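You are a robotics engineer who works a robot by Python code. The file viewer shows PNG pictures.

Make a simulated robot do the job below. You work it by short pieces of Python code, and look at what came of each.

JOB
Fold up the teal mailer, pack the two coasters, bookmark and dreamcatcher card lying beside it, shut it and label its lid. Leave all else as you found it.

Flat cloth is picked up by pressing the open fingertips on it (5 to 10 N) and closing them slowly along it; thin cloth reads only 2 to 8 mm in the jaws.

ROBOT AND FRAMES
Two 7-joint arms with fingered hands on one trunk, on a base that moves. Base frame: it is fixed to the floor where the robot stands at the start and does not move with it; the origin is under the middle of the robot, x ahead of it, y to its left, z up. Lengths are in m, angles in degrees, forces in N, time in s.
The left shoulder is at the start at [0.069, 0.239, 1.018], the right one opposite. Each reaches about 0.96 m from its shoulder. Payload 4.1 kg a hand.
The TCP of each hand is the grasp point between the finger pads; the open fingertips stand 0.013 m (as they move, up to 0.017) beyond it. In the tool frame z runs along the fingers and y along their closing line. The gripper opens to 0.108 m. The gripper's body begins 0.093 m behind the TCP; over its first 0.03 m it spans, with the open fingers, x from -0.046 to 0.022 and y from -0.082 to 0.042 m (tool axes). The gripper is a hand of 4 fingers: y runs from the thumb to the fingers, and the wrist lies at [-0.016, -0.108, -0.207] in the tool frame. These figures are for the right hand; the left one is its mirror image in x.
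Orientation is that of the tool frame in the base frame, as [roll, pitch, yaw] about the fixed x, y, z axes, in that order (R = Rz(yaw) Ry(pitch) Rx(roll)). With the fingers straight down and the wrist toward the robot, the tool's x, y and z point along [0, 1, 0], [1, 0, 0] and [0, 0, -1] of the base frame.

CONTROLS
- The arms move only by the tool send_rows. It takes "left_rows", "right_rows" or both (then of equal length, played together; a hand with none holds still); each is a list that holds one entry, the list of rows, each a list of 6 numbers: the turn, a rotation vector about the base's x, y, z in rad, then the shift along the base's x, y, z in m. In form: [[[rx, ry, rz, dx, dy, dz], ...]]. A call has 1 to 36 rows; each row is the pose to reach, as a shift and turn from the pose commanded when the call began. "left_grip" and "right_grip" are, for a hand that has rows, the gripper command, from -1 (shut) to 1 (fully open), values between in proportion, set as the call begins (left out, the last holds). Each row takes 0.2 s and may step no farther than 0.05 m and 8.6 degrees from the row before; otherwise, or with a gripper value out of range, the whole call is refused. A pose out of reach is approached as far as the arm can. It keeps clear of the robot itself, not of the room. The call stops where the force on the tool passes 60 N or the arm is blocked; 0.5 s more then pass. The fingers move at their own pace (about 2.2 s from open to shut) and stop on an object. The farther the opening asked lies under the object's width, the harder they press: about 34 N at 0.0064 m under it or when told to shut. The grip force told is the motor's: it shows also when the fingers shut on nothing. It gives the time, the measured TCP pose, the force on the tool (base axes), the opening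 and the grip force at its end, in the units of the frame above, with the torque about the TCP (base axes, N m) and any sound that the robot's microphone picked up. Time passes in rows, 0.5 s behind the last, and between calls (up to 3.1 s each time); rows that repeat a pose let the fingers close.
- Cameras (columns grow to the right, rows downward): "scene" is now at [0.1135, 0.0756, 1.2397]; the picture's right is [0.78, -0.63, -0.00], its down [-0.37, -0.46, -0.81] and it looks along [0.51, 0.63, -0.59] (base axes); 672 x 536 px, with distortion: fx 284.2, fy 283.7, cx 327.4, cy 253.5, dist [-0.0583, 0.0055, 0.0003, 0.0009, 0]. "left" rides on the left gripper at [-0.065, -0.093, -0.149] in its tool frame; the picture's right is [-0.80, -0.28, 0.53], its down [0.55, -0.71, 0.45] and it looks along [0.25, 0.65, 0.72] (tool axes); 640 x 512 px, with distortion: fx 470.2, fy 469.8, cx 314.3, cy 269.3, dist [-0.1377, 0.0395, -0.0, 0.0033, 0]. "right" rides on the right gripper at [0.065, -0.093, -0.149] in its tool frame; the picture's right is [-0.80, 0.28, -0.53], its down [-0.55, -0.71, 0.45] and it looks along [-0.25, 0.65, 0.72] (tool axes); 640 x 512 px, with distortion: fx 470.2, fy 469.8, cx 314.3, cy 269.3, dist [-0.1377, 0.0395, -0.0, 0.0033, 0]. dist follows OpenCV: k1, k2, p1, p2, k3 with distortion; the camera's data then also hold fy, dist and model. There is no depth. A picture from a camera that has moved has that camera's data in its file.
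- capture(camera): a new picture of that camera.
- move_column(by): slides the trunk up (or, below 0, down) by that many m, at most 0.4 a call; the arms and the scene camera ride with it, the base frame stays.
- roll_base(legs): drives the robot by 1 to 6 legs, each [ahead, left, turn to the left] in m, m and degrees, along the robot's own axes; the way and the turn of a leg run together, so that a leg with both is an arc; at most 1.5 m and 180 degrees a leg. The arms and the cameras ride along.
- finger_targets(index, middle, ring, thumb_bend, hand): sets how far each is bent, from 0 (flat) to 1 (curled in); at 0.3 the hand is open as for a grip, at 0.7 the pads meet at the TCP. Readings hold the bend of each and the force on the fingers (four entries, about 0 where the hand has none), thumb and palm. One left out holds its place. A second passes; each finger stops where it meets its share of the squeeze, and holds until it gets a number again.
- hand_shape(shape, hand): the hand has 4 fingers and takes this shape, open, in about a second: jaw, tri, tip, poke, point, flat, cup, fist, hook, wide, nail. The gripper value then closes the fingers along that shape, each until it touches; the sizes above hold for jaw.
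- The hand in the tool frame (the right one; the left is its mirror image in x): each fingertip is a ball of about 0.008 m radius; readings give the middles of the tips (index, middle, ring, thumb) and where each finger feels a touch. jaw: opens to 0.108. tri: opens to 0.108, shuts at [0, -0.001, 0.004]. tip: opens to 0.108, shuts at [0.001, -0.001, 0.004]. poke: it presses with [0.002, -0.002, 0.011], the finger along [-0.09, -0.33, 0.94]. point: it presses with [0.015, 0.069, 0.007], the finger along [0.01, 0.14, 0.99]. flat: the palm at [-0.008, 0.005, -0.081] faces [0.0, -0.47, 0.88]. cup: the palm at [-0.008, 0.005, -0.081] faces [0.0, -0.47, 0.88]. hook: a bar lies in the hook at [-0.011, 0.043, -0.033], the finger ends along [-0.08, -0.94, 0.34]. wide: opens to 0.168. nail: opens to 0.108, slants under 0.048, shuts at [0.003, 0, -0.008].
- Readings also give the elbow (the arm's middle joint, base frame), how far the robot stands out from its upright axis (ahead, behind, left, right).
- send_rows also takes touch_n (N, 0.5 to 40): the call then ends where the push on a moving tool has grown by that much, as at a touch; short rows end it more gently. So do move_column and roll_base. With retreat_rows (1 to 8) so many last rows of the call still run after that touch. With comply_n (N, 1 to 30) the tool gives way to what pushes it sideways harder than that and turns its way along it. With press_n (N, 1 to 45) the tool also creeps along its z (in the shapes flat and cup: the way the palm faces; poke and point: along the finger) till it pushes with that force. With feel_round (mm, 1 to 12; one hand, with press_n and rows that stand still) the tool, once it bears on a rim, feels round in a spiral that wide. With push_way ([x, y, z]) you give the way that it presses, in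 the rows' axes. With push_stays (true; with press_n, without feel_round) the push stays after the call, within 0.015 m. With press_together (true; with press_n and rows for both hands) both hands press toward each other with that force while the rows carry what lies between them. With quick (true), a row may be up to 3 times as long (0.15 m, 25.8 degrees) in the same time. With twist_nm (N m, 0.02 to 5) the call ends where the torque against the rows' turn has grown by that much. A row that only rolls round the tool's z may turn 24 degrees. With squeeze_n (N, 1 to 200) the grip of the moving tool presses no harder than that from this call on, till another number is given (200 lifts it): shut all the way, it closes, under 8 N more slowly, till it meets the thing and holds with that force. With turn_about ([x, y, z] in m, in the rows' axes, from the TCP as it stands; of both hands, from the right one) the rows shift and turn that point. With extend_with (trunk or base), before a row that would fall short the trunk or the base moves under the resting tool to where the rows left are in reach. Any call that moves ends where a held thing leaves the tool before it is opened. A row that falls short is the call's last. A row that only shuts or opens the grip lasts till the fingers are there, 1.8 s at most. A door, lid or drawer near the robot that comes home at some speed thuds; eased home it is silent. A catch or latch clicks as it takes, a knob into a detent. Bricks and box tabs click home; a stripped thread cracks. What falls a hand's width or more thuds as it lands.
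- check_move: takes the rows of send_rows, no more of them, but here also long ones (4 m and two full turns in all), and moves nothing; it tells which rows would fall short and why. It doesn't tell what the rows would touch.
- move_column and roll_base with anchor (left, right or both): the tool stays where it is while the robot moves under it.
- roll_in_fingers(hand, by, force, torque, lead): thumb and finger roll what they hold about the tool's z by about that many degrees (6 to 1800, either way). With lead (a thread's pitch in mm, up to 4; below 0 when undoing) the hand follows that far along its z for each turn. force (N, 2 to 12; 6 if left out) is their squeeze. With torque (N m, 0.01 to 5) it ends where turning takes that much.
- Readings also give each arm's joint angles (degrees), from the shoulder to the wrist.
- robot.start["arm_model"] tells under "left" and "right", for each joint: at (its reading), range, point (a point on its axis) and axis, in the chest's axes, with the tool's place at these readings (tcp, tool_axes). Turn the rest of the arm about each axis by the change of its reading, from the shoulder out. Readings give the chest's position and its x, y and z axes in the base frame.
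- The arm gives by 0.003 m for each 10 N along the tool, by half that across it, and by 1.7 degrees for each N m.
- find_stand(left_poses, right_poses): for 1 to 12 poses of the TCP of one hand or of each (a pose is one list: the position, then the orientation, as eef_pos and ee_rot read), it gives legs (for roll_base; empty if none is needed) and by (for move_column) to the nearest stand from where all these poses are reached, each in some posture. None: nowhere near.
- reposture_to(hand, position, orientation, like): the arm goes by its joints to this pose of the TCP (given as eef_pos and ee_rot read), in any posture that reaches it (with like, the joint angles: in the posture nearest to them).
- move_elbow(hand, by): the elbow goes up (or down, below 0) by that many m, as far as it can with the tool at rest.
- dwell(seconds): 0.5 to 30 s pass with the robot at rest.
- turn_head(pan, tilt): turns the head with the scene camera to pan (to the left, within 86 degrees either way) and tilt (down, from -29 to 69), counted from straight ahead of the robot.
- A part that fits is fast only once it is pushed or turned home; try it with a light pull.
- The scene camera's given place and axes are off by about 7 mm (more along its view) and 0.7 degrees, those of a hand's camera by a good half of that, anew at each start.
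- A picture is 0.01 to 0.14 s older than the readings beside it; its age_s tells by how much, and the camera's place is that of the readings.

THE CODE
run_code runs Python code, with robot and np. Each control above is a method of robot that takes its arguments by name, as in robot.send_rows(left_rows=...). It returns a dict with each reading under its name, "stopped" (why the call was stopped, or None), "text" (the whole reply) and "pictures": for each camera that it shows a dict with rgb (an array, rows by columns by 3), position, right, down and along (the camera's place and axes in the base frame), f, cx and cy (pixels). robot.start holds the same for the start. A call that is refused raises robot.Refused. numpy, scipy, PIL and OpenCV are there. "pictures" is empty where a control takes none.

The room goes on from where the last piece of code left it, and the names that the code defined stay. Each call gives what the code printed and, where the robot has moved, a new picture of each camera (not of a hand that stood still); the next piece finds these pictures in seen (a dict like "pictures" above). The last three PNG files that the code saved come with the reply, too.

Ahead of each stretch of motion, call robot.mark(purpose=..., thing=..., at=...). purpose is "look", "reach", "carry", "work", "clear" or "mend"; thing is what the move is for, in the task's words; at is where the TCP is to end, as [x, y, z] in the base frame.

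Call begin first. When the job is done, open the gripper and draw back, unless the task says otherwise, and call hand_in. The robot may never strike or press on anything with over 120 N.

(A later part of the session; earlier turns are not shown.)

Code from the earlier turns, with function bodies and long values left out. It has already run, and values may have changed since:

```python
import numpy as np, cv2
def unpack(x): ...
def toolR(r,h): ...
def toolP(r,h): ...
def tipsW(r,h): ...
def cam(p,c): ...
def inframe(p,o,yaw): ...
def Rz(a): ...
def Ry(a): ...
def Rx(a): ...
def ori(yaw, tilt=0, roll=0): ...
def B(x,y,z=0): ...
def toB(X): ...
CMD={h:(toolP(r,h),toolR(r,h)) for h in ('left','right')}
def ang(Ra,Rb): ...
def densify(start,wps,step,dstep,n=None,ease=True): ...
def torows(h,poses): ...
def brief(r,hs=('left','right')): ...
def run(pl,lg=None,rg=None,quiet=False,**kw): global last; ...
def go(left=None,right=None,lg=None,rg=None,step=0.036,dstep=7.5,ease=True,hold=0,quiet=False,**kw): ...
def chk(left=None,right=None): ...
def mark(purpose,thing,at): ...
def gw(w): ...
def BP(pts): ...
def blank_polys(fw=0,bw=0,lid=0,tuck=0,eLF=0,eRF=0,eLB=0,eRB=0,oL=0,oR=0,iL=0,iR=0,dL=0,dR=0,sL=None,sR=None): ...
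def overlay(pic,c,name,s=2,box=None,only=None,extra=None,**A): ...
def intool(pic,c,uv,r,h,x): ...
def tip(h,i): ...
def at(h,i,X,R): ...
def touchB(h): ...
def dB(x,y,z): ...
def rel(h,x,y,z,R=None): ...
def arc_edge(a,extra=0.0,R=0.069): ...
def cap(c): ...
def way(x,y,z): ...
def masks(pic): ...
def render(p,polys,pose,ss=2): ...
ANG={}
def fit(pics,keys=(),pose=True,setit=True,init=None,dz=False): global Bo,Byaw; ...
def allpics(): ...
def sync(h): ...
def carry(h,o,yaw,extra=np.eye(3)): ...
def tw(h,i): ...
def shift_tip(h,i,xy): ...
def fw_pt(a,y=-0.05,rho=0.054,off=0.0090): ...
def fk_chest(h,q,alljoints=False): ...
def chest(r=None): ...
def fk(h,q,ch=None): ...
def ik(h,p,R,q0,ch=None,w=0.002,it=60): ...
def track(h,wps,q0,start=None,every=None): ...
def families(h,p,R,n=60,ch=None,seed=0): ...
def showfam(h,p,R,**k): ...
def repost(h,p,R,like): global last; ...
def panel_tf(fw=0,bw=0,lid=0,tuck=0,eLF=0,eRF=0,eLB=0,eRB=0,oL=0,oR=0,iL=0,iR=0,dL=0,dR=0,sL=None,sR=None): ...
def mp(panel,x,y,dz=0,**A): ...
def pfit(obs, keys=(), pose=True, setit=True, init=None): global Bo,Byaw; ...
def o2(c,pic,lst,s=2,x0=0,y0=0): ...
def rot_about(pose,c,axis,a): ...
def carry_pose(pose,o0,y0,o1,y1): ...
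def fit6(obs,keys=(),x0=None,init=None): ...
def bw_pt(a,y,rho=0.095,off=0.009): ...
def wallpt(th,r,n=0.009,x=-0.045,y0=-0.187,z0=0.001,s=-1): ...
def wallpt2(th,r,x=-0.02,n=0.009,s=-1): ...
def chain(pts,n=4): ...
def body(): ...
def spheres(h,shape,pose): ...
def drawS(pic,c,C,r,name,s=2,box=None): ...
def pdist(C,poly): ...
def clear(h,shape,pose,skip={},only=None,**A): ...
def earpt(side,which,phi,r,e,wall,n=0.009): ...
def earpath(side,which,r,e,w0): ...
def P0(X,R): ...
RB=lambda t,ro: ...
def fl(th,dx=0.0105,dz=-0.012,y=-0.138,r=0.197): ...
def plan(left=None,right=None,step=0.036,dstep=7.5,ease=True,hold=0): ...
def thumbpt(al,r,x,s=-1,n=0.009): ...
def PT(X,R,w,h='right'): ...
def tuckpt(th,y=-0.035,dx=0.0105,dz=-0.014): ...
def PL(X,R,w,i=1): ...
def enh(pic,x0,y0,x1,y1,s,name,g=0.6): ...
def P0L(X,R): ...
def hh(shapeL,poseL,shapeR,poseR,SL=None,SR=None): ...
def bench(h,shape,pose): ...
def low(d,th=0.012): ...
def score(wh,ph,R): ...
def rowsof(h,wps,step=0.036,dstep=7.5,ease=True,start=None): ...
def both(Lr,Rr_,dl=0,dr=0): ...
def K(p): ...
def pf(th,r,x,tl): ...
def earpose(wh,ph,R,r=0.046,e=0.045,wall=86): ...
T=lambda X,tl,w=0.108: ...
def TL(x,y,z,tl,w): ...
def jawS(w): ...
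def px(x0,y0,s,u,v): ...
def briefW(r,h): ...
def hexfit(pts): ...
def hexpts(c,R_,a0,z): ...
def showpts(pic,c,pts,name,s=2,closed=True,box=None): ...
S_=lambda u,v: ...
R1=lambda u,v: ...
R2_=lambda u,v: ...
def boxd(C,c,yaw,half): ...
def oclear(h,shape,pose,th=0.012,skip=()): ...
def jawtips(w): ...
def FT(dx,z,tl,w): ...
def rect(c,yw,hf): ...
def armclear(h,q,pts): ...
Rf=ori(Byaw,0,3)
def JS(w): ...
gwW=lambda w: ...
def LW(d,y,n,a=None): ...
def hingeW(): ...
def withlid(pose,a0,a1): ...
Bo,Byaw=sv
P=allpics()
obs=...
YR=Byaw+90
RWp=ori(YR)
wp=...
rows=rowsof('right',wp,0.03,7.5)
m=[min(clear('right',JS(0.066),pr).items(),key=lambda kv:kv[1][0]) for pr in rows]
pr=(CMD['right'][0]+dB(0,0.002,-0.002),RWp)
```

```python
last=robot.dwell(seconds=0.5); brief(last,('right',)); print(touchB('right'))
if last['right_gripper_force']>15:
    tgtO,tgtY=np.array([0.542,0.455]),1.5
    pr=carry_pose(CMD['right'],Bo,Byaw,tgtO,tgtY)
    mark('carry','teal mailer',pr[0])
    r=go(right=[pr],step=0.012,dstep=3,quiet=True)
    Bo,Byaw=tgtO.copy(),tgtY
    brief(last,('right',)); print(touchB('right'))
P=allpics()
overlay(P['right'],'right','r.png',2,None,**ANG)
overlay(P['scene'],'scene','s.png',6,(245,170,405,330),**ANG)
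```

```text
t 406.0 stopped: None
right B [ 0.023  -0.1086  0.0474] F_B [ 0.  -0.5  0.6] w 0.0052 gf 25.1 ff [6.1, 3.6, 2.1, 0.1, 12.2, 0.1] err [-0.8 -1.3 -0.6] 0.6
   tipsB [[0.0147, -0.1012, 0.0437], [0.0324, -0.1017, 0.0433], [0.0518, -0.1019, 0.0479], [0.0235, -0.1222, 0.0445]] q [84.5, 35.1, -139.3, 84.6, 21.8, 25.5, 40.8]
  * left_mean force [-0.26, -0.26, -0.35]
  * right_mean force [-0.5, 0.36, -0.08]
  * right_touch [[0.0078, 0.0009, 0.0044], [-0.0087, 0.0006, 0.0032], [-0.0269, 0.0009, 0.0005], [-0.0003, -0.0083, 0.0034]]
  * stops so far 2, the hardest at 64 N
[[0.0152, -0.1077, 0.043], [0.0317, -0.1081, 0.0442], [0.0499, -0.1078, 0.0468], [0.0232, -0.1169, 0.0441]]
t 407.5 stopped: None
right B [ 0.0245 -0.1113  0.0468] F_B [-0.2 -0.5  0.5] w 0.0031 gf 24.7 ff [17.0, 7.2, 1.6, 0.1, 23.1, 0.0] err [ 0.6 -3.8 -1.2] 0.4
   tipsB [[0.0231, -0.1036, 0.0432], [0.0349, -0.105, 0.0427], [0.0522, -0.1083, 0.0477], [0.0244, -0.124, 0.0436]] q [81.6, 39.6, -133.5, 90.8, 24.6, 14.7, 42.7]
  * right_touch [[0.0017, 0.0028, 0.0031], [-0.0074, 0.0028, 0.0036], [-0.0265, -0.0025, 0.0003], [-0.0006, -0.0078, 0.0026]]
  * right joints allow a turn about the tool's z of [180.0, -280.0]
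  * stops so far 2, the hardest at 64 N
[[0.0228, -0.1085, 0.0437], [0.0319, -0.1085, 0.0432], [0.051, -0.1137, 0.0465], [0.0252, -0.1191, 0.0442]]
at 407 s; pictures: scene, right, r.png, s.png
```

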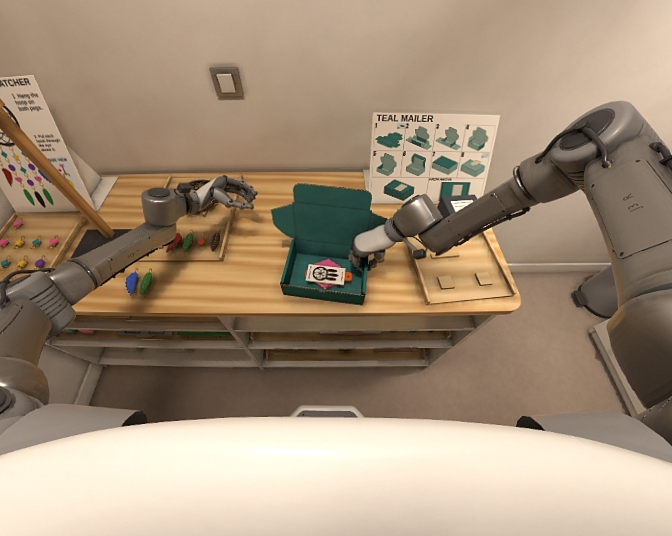

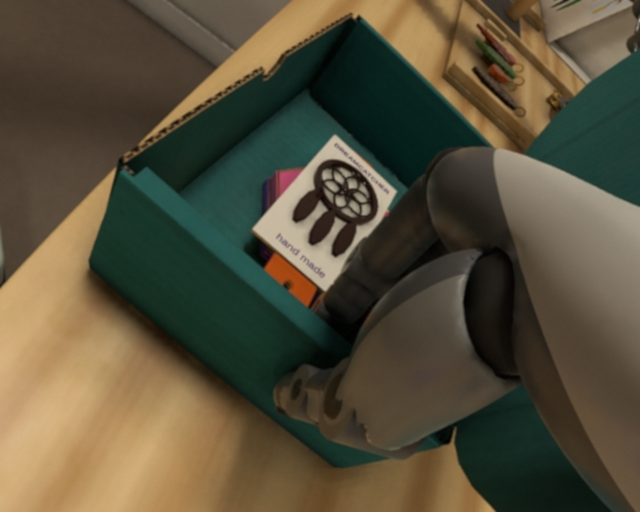

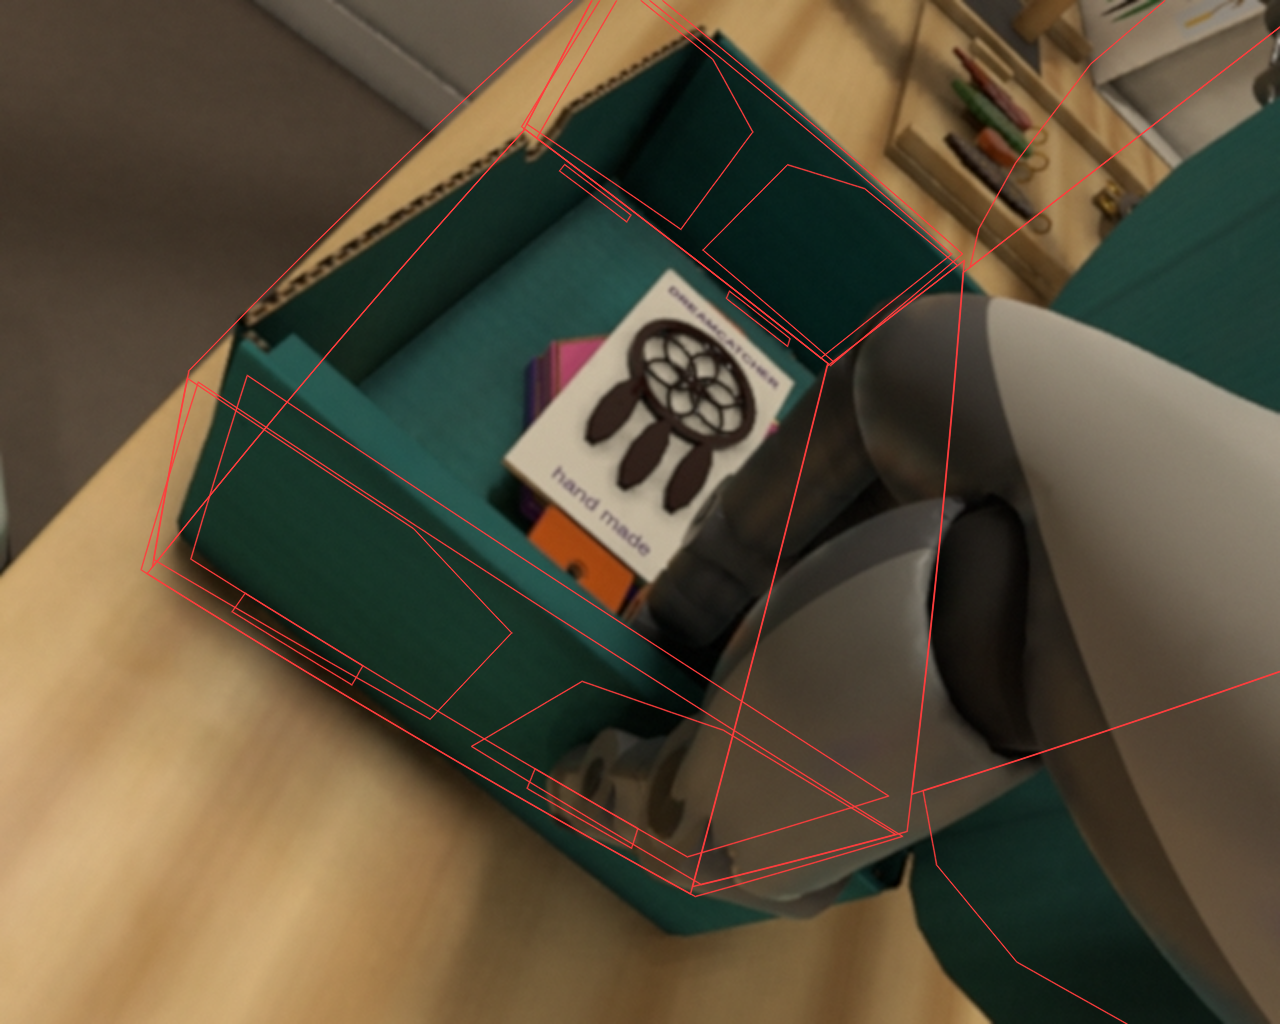

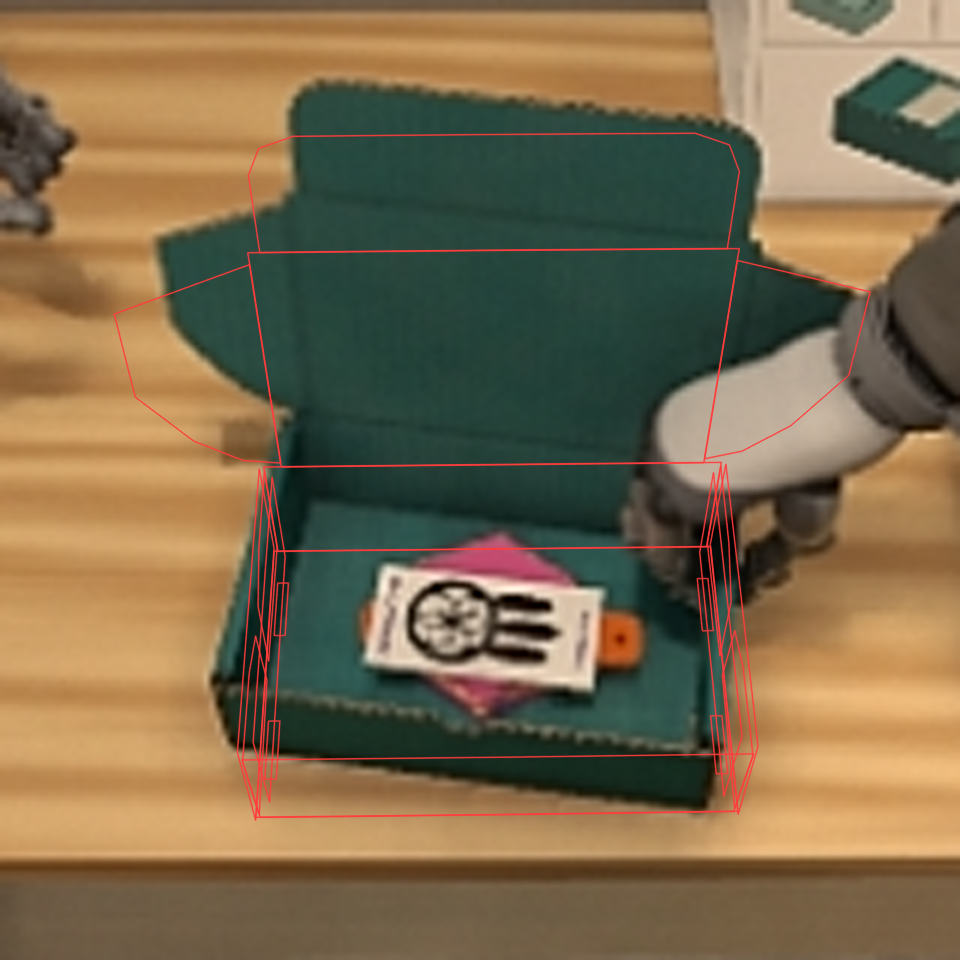

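```python
def fitR(P,extra=[],keys=('lid','dL','fw')):
    pass
obs=o2('right',P['right'],[('base',(-0.076,-0.114,-0.001),(180,528)),('base',(0.076,-0.114,-0.001),(672,935)),('fw',(-0.1435,-0.111),(243,320)),('fw',(-0.1435,0.111),(706,30)),('base',(-0.0735,0.1045,0.001),(616,180))])
obs+=o2('scene',P['scene'],[('lid',(0.29,0.1025),(293,194)),('lid',(0.29,-0.1025),(757,240)),('dL',(0.263,0.1625),(157,240)),('base',(-0.0755,0.114,-0.001),(232,748)),('base',(-0.0755,-0.114,-0.001),(709,808))],6,245,170)
Bo=np.array([0.562,0.452]);Byaw=-8.
pfit(obs,keys=('lid','dL','fw'))
overlay(P['right'],'right','r.png',2,None,**ANG)
print(toB(tipsW(last,'right')).round(4))
```

```text
pfit [ 0.5606  0.4566 -8.025 ] {'lid': (-0.3, 0.7), 'dL': (12.0, 2.8), 'fw': (85.7, 0.8)} res [ 0.2  0.1 -0.   0.5 -1.2 -0.2  0.6  0.2 -0.   1.1 -0.  -0.2 -2.7  0.3  0.6  1.3 -1.3  1.  -1.4  0.7 -1.5  0.3 -0.   0.3 -0.3 -0.6 -0.2  0.6  1.3  0.1]
[[ 0.0218 -0.1025  0.0432]
 [ 0.0336 -0.1019  0.0427]
 [ 0.0512 -0.1023  0.0477]
 [ 0.0264 -0.1224  0.0436]]
at 407 s; pictures: r.png
```

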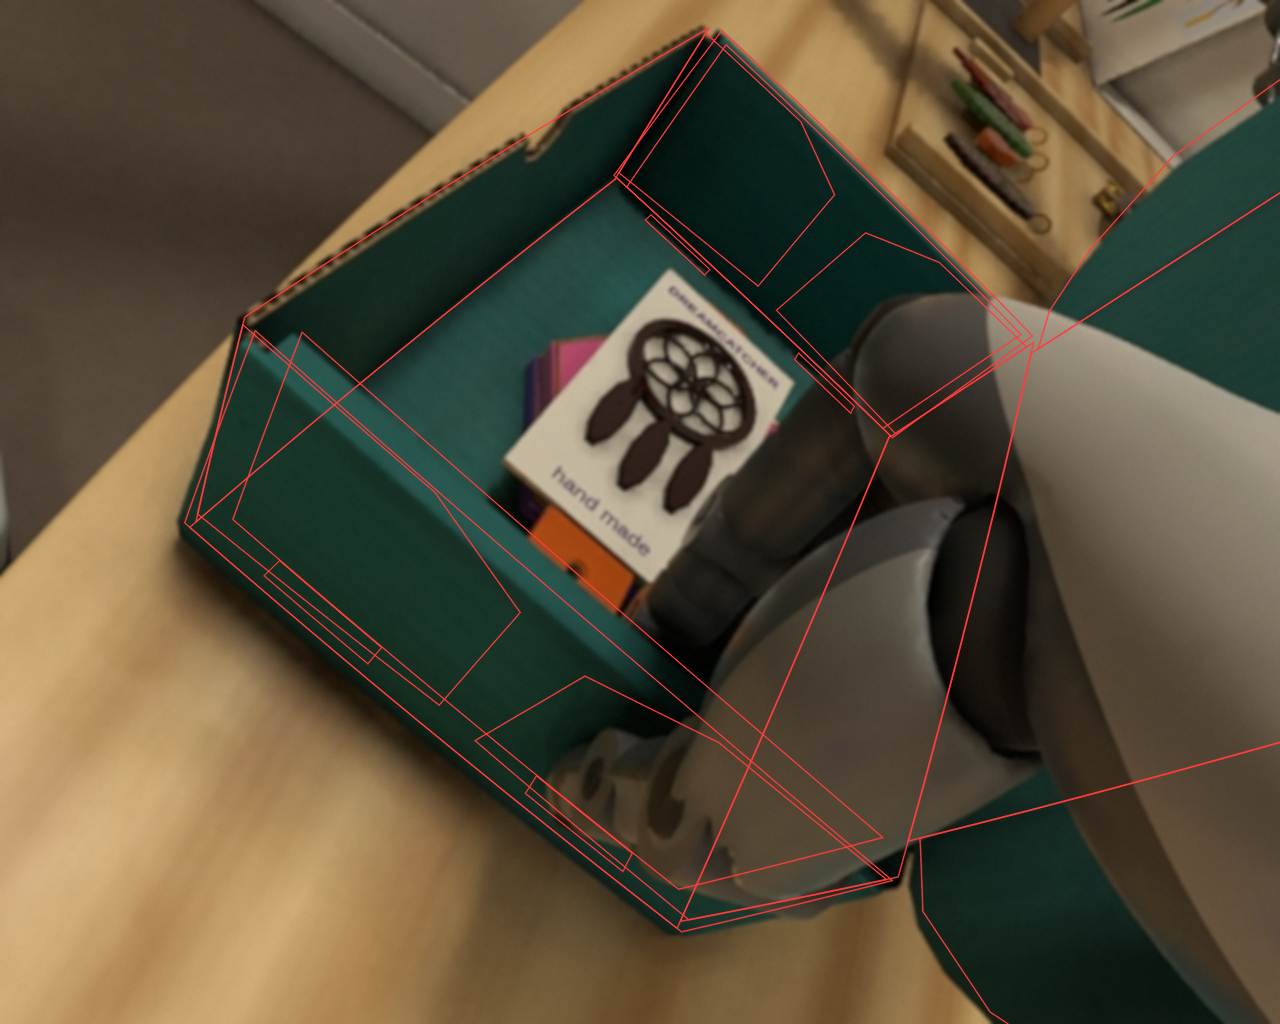

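```python
tgtO,tgtY=np.array([0.541,0.455]),1.5
pr=carry_pose(CMD['right'],Bo,Byaw,tgtO,tgtY)
mark('carry','teal mailer',pr[0])
r=go(right=[pr],step=0.012,dstep=2.5,quiet=True)
Bo,Byaw=tgtO.copy(),tgtY
brief(last,('right',)); print(touchB('right'))
P=allpics()
overlay(P['right'],'right','r.png',2,None,**ANG)
overlay(P['scene'],'scene','s.png',6,(245,170,405,330),**ANG)
overlay(P['left'],'left','l.png',2,None,**ANG)
```

```text
t 409.0 stopped: None
right B [ 0.024  -0.1091  0.0478] F_B [ 0.2 -0.1  0. ] w 0.0025 gf 25.0 ff [17.7, 7.1, 1.7, 0.0, 25.8, 0.0] err [ 0.8 -2.9 -0.2] 0.3
   tipsB [[0.0166, -0.1029, 0.0432], [0.0332, -0.1011, 0.0437], [0.0508, -0.1016, 0.0486], [0.0259, -0.1217, 0.0445]] q [84.0, 36.2, -138.1, 86.6, 21.8, 23.2, 41.0]
  * right_touch [[0.0061, 0.0023, 0.0033], [-0.0091, 0.001, 0.005], [-0.0262, -0.0025, -0.0012], [-0.0017, -0.0081, 0.0028]]
  * right joints allow a turn about the tool's z of [160.0, -270.0]
  * stops so far 2, the hardest at 64 N
[[0.0176, -0.1079, 0.0445], [0.0328, -0.1066, 0.0428], [0.0503, -0.1071, 0.049], [0.027, -0.1168, 0.045]]
at 409 s; pictures: scene, right, r.png, s.png, l.png
```

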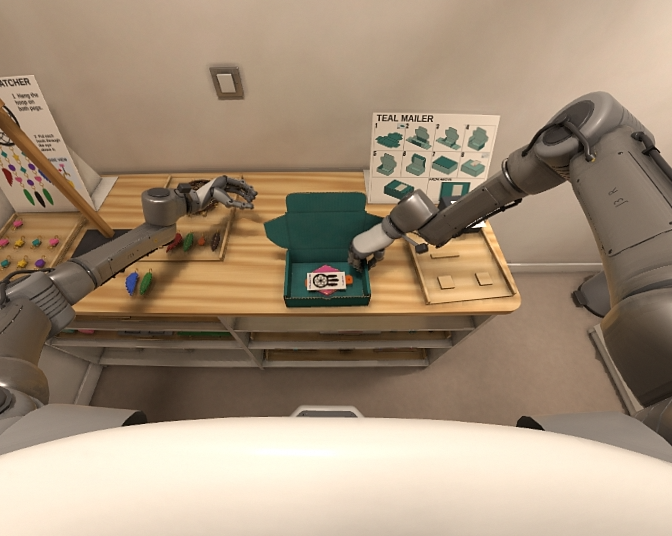

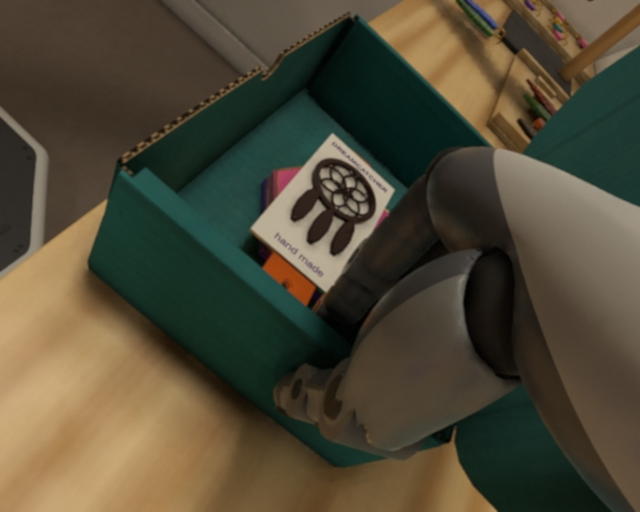

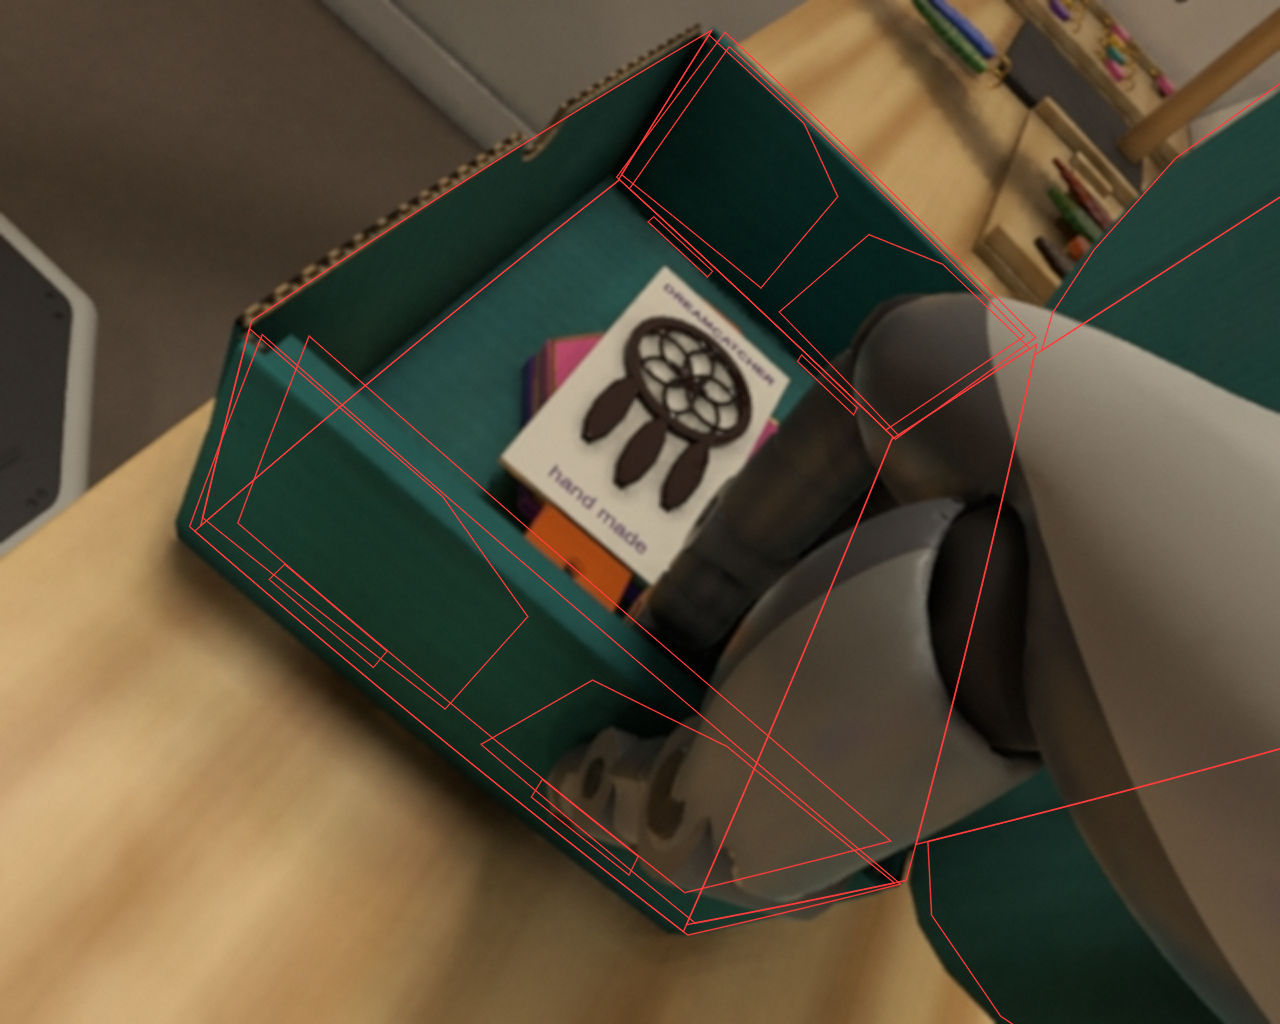

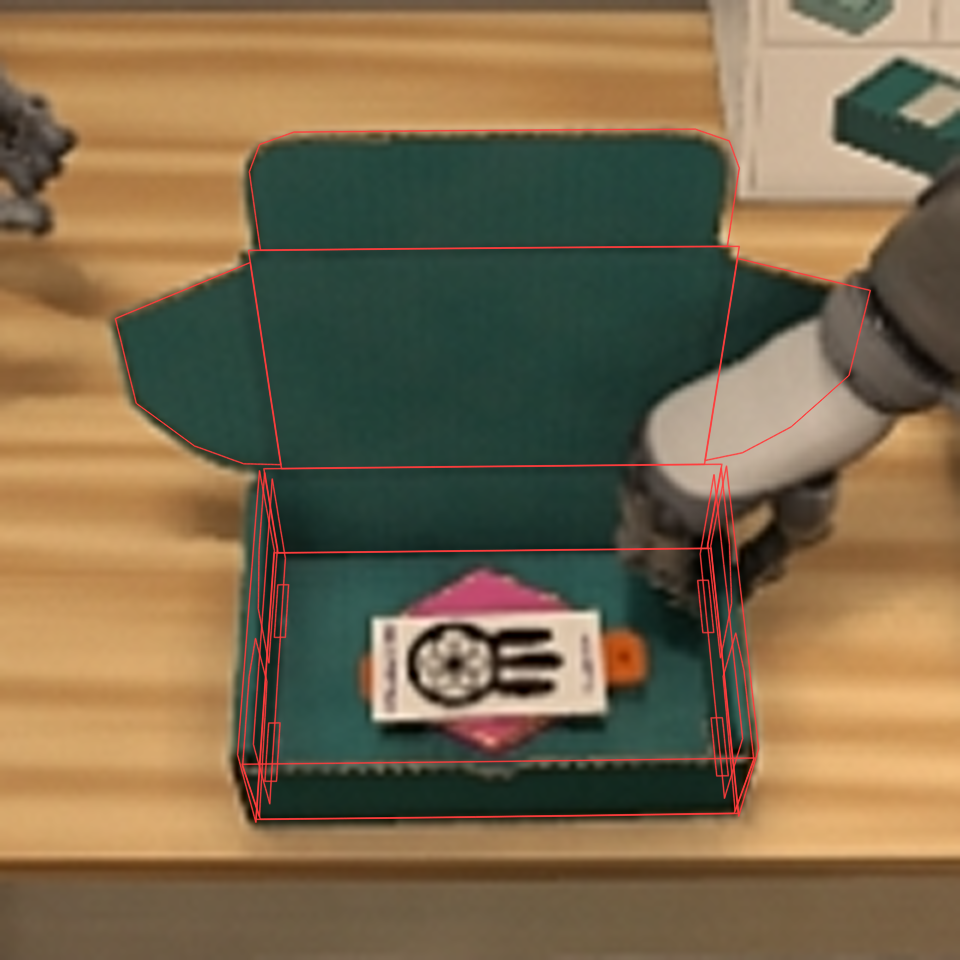

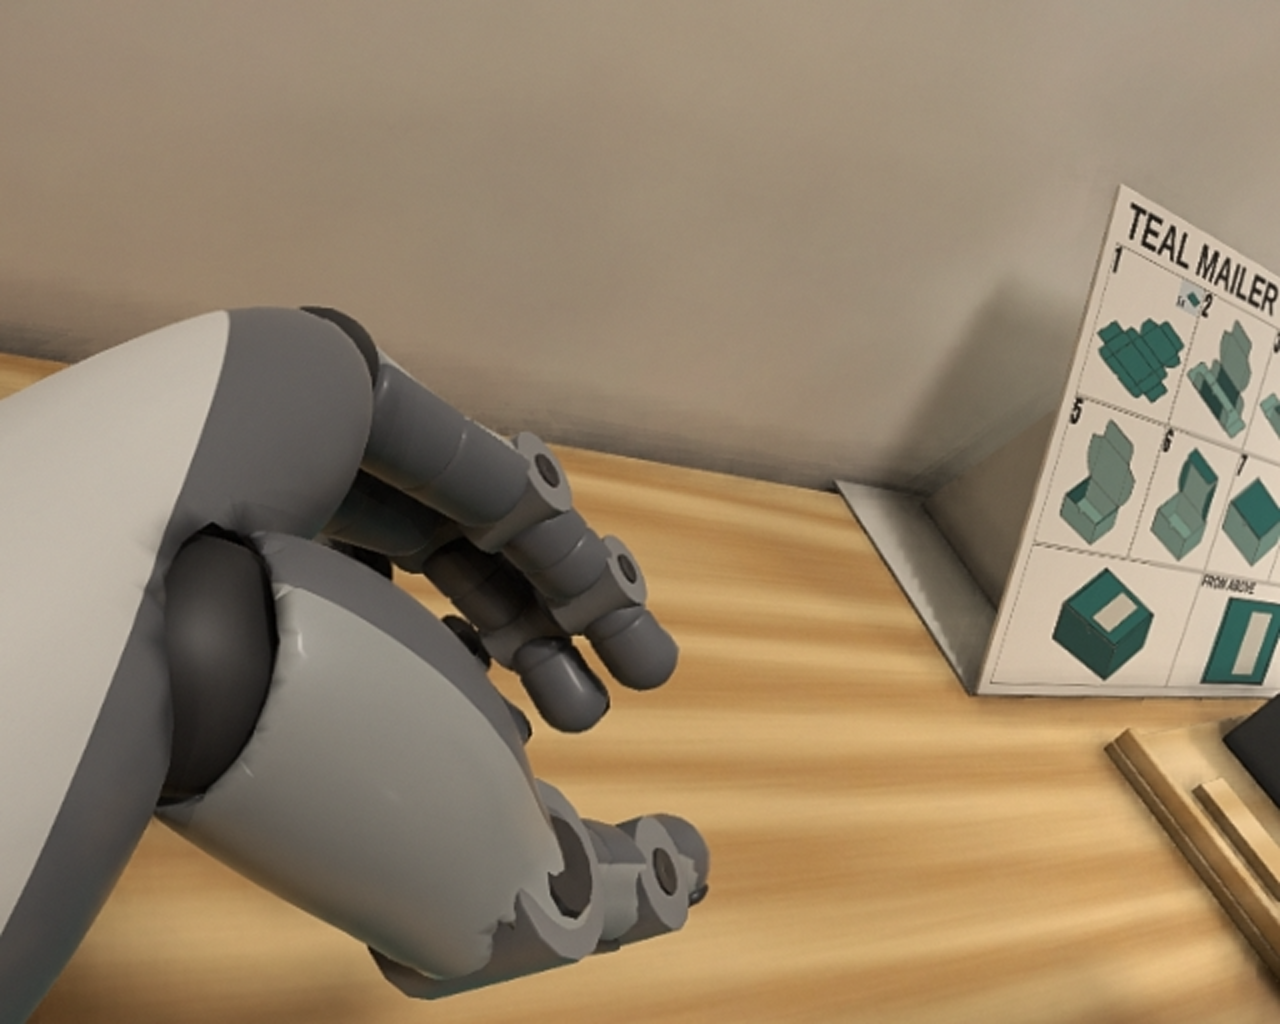

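```python
obs=o2('right',P['right'],[('base',(-0.076,-0.114,-0.001),(178,528)),('base',(0.076,-0.114,-0.001),(672,935)),('fw',(-0.1435,-0.111),(241,320)),('fw',(-0.1435,0.111),(702,27)),('base',(-0.0735,0.1045,0.001),(614,180))])
obs+=o2('scene',P['scene'],[('lid',(0.29,0.1025),(242,252)),('lid',(0.29,-0.1025),(732,247)),('dL',(0.263,0.1625),(112,319)),('base',(-0.0755,0.114,-0.001),(252,824)),('base',(-0.0755,-0.114,-0.001),(738,817))],6,245,170)
pfit(obs,keys=('lid','dL','fw'))
print('R vs lid',low(clear('right',JS(0.004),(toolP(last,'right'),toolR(last,'right')),only=('lid','dR')),0.03))
RL=ori(Byaw,-2.5,-62); wL=0.034; dP=0.106
thp=[(0.157,-0.022),(0.152,0.004),(0.140,0.026),(0.121,0.036),(0.101,0.037)]
wps=[PT(LW(dP,y,n),RL,wL,'left')+(0.03 if i==0 else 0.012,) for i,(y,n) in enumerate(thp)]
rows=rowsof('left',wps,0.03,7.5); print(len(rows))
for p,R in rows: print(toB(p).round(3),low(clear('left',JS(wL),(p,R),only=('lid','tuck','oL','bw')),0.012))
```

```text
pfit [0.5392 0.4553 1.6538] {'lid': (-0.7, 0.7), 'dL': (11.0, 2.7), 'fw': (85.2, 0.8)} res [ 0.7 -0.1 -0.2  1.4 -1.4 -0.   1.1  0.7  0.1  1.5  0.1 -0.5 -2.   0.1  0.7 -0.8 -0.  -0.7 -1.  -0.  -0.9 -0.2 -0.  -0.2 -0.3  0.5 -0.  -0.5  0.4 -0.3]
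R vs lid {'lid': (0.0072, 62), 'dR': (0.0007, 65)}
12
[0.176 0.199 0.166] {}
[0.153 0.175 0.174] {}
[0.135 0.161 0.178] {}
[0.122 0.157 0.179] {}
[0.111 0.155 0.18 ] {}
[0.1   0.152 0.18 ] {}
[0.09  0.147 0.181] {}
[0.081 0.14  0.181] {}
[0.074 0.131 0.182] {}
[0.072 0.12  0.182] {'lid': (0.0058, 0)}
[0.071 0.108 0.182] {'lid': (0.0025, 0)}
[0.071 0.102 0.182] {'lid': (0.0023, 0)}
at 409 s; pictures: none, as the robot has not moved
```

```python
mark('work','teal mailer (left dust flap)',wps[-1][0])
r=run({'left':rows},lg=gw(wL))
print(touchB('left'))
P=allpics()
A=dict(ANG);A['dL']=100
overlay(P['scene'],'scene','s.png',6,(215,160,405,330),**A)
overlay(P['left'],'left','l.png',2,None,**A)
```

```text
t 411.9 stopped: None
left B [0.0728 0.1026 0.1821] F_B [1.3 1.4 0.2] w 0.0344 gf 0.0 ff [0.0, 0.1, 0.0, 0.1, 1.6, 0.1] err [1.8 0.2 0.3] 0.3
   tipsB [[0.0971, 0.0944, 0.1884], [0.0966, 0.1026, 0.172], [0.097, 0.1144, 0.1578], [0.0479, 0.1015, 0.1797]] q [29.7, 55.6, -63.0, 97.7, -26.8, 1.6, 154.6]
  * left_touch [None, None, None, [0.0005, -0.0437, -0.0147]]
  * right_touch [[0.0089, 0.001, 0.0041], [-0.0104, 0.0015, 0.0028], [-0.0275, 0.0018, 0.0001], [-0.0006, -0.0076, 0.0032]]
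  * left joints allow a turn about the tool's z of [340.0, -80.0]
  * stops so far 2, the hardest at 64 N
[None, None, None, [0.0298, 0.1176, 0.1892]]
at 412 s; pictures: scene, left, s.png, l.png
```

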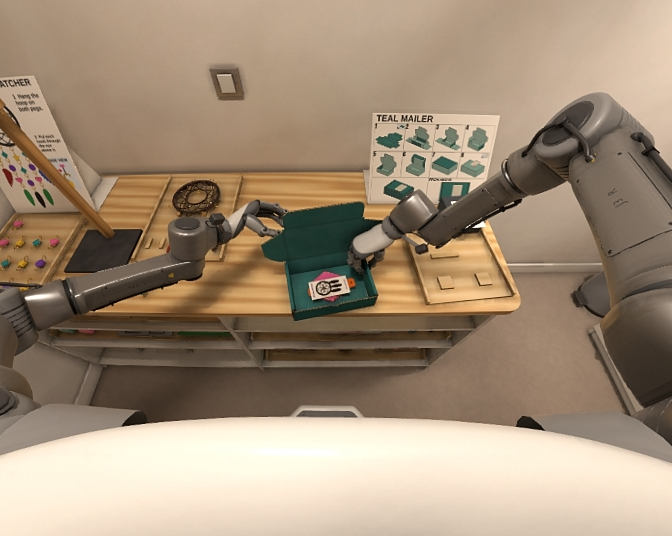

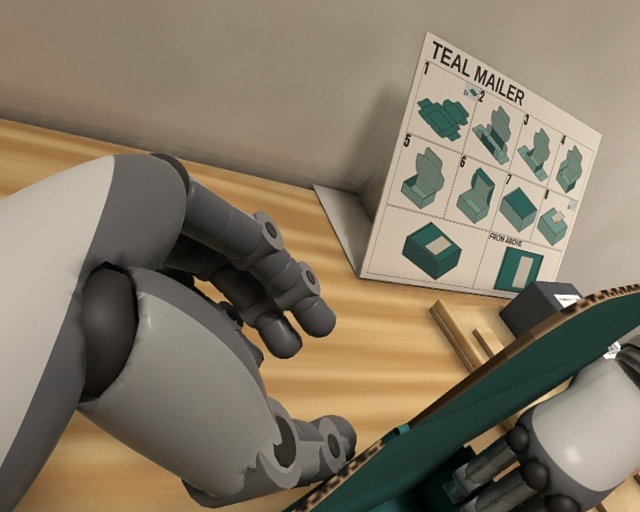

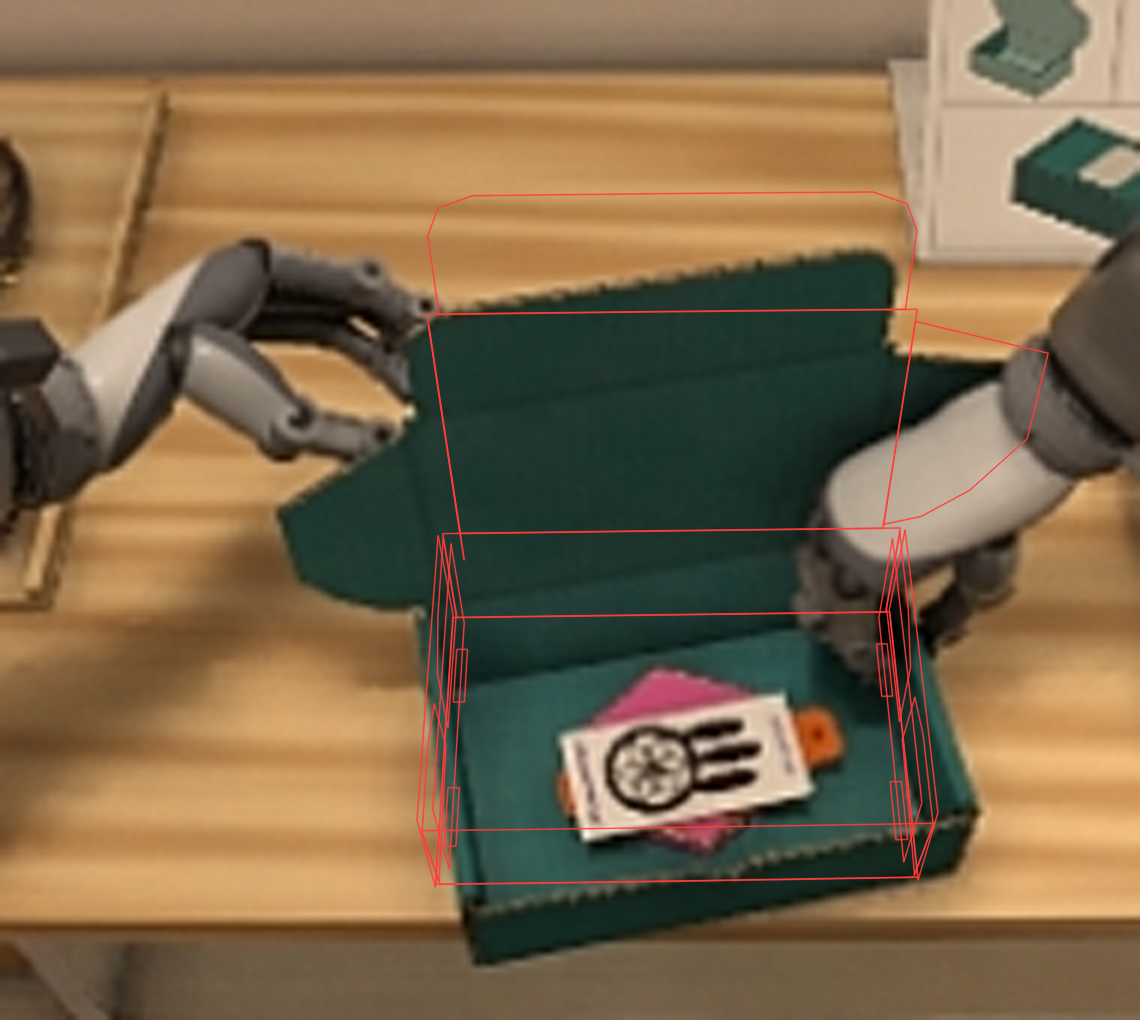

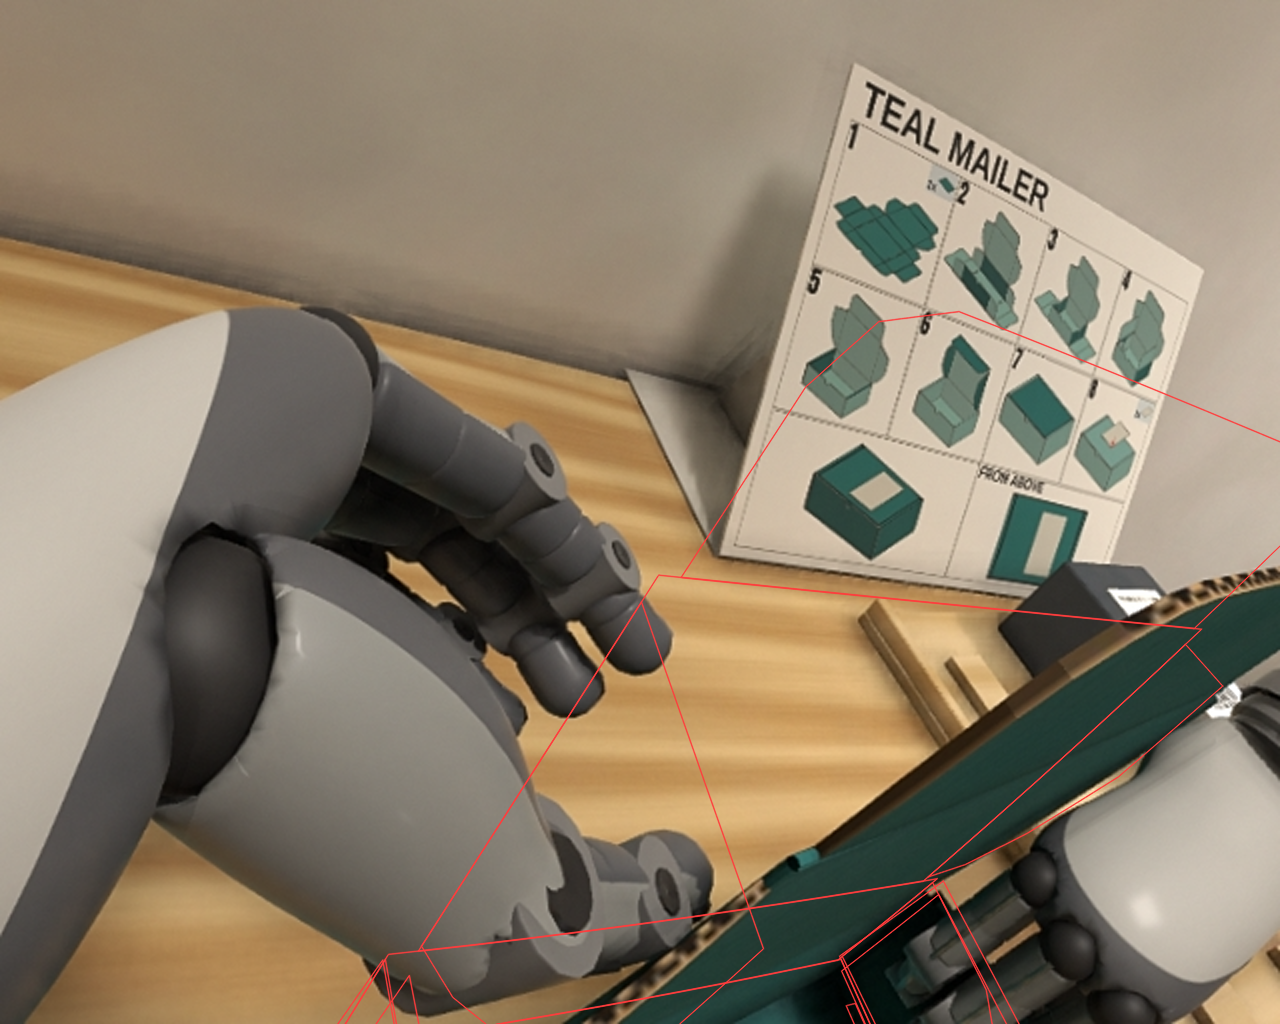

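```python
brief(last,('right',))
print(last['right_finger bends'] if 'right_finger bends' in last else [k for k in last if k.startswith('right')])
print(last['right_contact_torque'] if 'right_contact_torque' in last else '')
obs=o2('scene',P['scene'],[('lid',(0.29,0.1025),(405,414)),('lid',(0.29,-0.1025),(893,342)),('dL',(0.263,0.1625),(277,512)),('dL',(0.208,0.1625),(300,582)),('base',(-0.0755,0.114,-0.001),(476,966)),('base',(-0.0755,-0.114,-0.001),(958,873)),('fw',(-0.1435,-0.111),(978,812)),('fw',(-0.1435,0.111),(463,912)),('base',(0.0735,0.1045,0.001),(452,690))],6,215,160)
obs+=o2('left',P['left'],[('lid',(0.29,0.1025),(812,853))])
Bo=np.array([0.52,0.447]);Byaw=12.
pfit(obs,keys=('lid','dL','fw'))
overlay(P['scene'],'scene','s.png',6,(215,160,405,330),**ANG)
overlay(P['left'],'left','l.png',2,None,**ANG)
overlay(P['right'],'right','r.png',2,None,**ANG)
print(touchB('left'), toB(tipsW(last,'left')).round(4))
```

```text
t 411.9 stopped: None
right B [ 0.0251 -0.1097  0.0479] F_B [-1.1 -0.4 -0.7] w 0.0025 gf 25.0 ff [9.1, 8.0, 6.3, 0.1, 23.9, 0.3] err [ 0.4 -3.  -0.1] 0.5
   tipsB [[0.0157, -0.1051, 0.0437], [0.0322, -0.1012, 0.0438], [0.0505, -0.0987, 0.0473], [0.0272, -0.1237, 0.045]] q [83.9, 36.1, -138.1, 86.4, 21.7, 23.1, 40.8]
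  * left_touch [None, None, None, [0.0005, -0.0437, -0.0147]]
  * right_touch [[0.0089, 0.001, 0.0041], [-0.0104, 0.0015, 0.0028], [-0.0275, 0.0018, 0.0001], [-0.0006, -0.0076, 0.0032]]
  * left joints allow a turn about the tool's z of [340.0, -80.0]
  * stops so far 2, the hardest at 64 N
['right_eef_pos', 'right_ee_rot', 'right_contact_force', 'right_wrist_torque', 'right_gripper_width', 'right_gripper_force', 'right_shape', 'right_bend', 'right_finger forces', 'right_fingertips', 'right_touch', 'right_joint angles', 'right_elbow']

pfit [ 0.5188  0.4473 12.2572] {'lid': (5.7, 0.5), 'dL': (15.0, 1.5), 'fw': (87.6, 1.4)} res [-0.6  1.2 -0.3 -2.   0.2 -1.9 -0.1 -0.1 -0.1 -0.1 -0.  -0.1 -0.8  0.5 -0.2 -0.4  0.7 -0.3  0.1  0.4 -0.  -1.9 -0.8 -0.9 -0.9 -1.2 -0.7  6.4  1.2  1.8]
[None, None, None, [0.0725, 0.1135, 0.1892]] [[0.1345 0.0784 0.1884]
 [0.1354 0.0865 0.172 ]
 [0.138  0.098  0.1578]
 [0.0874 0.0944 0.1797]]
at 412 s; pictures: s.png, l.png, r.png
```

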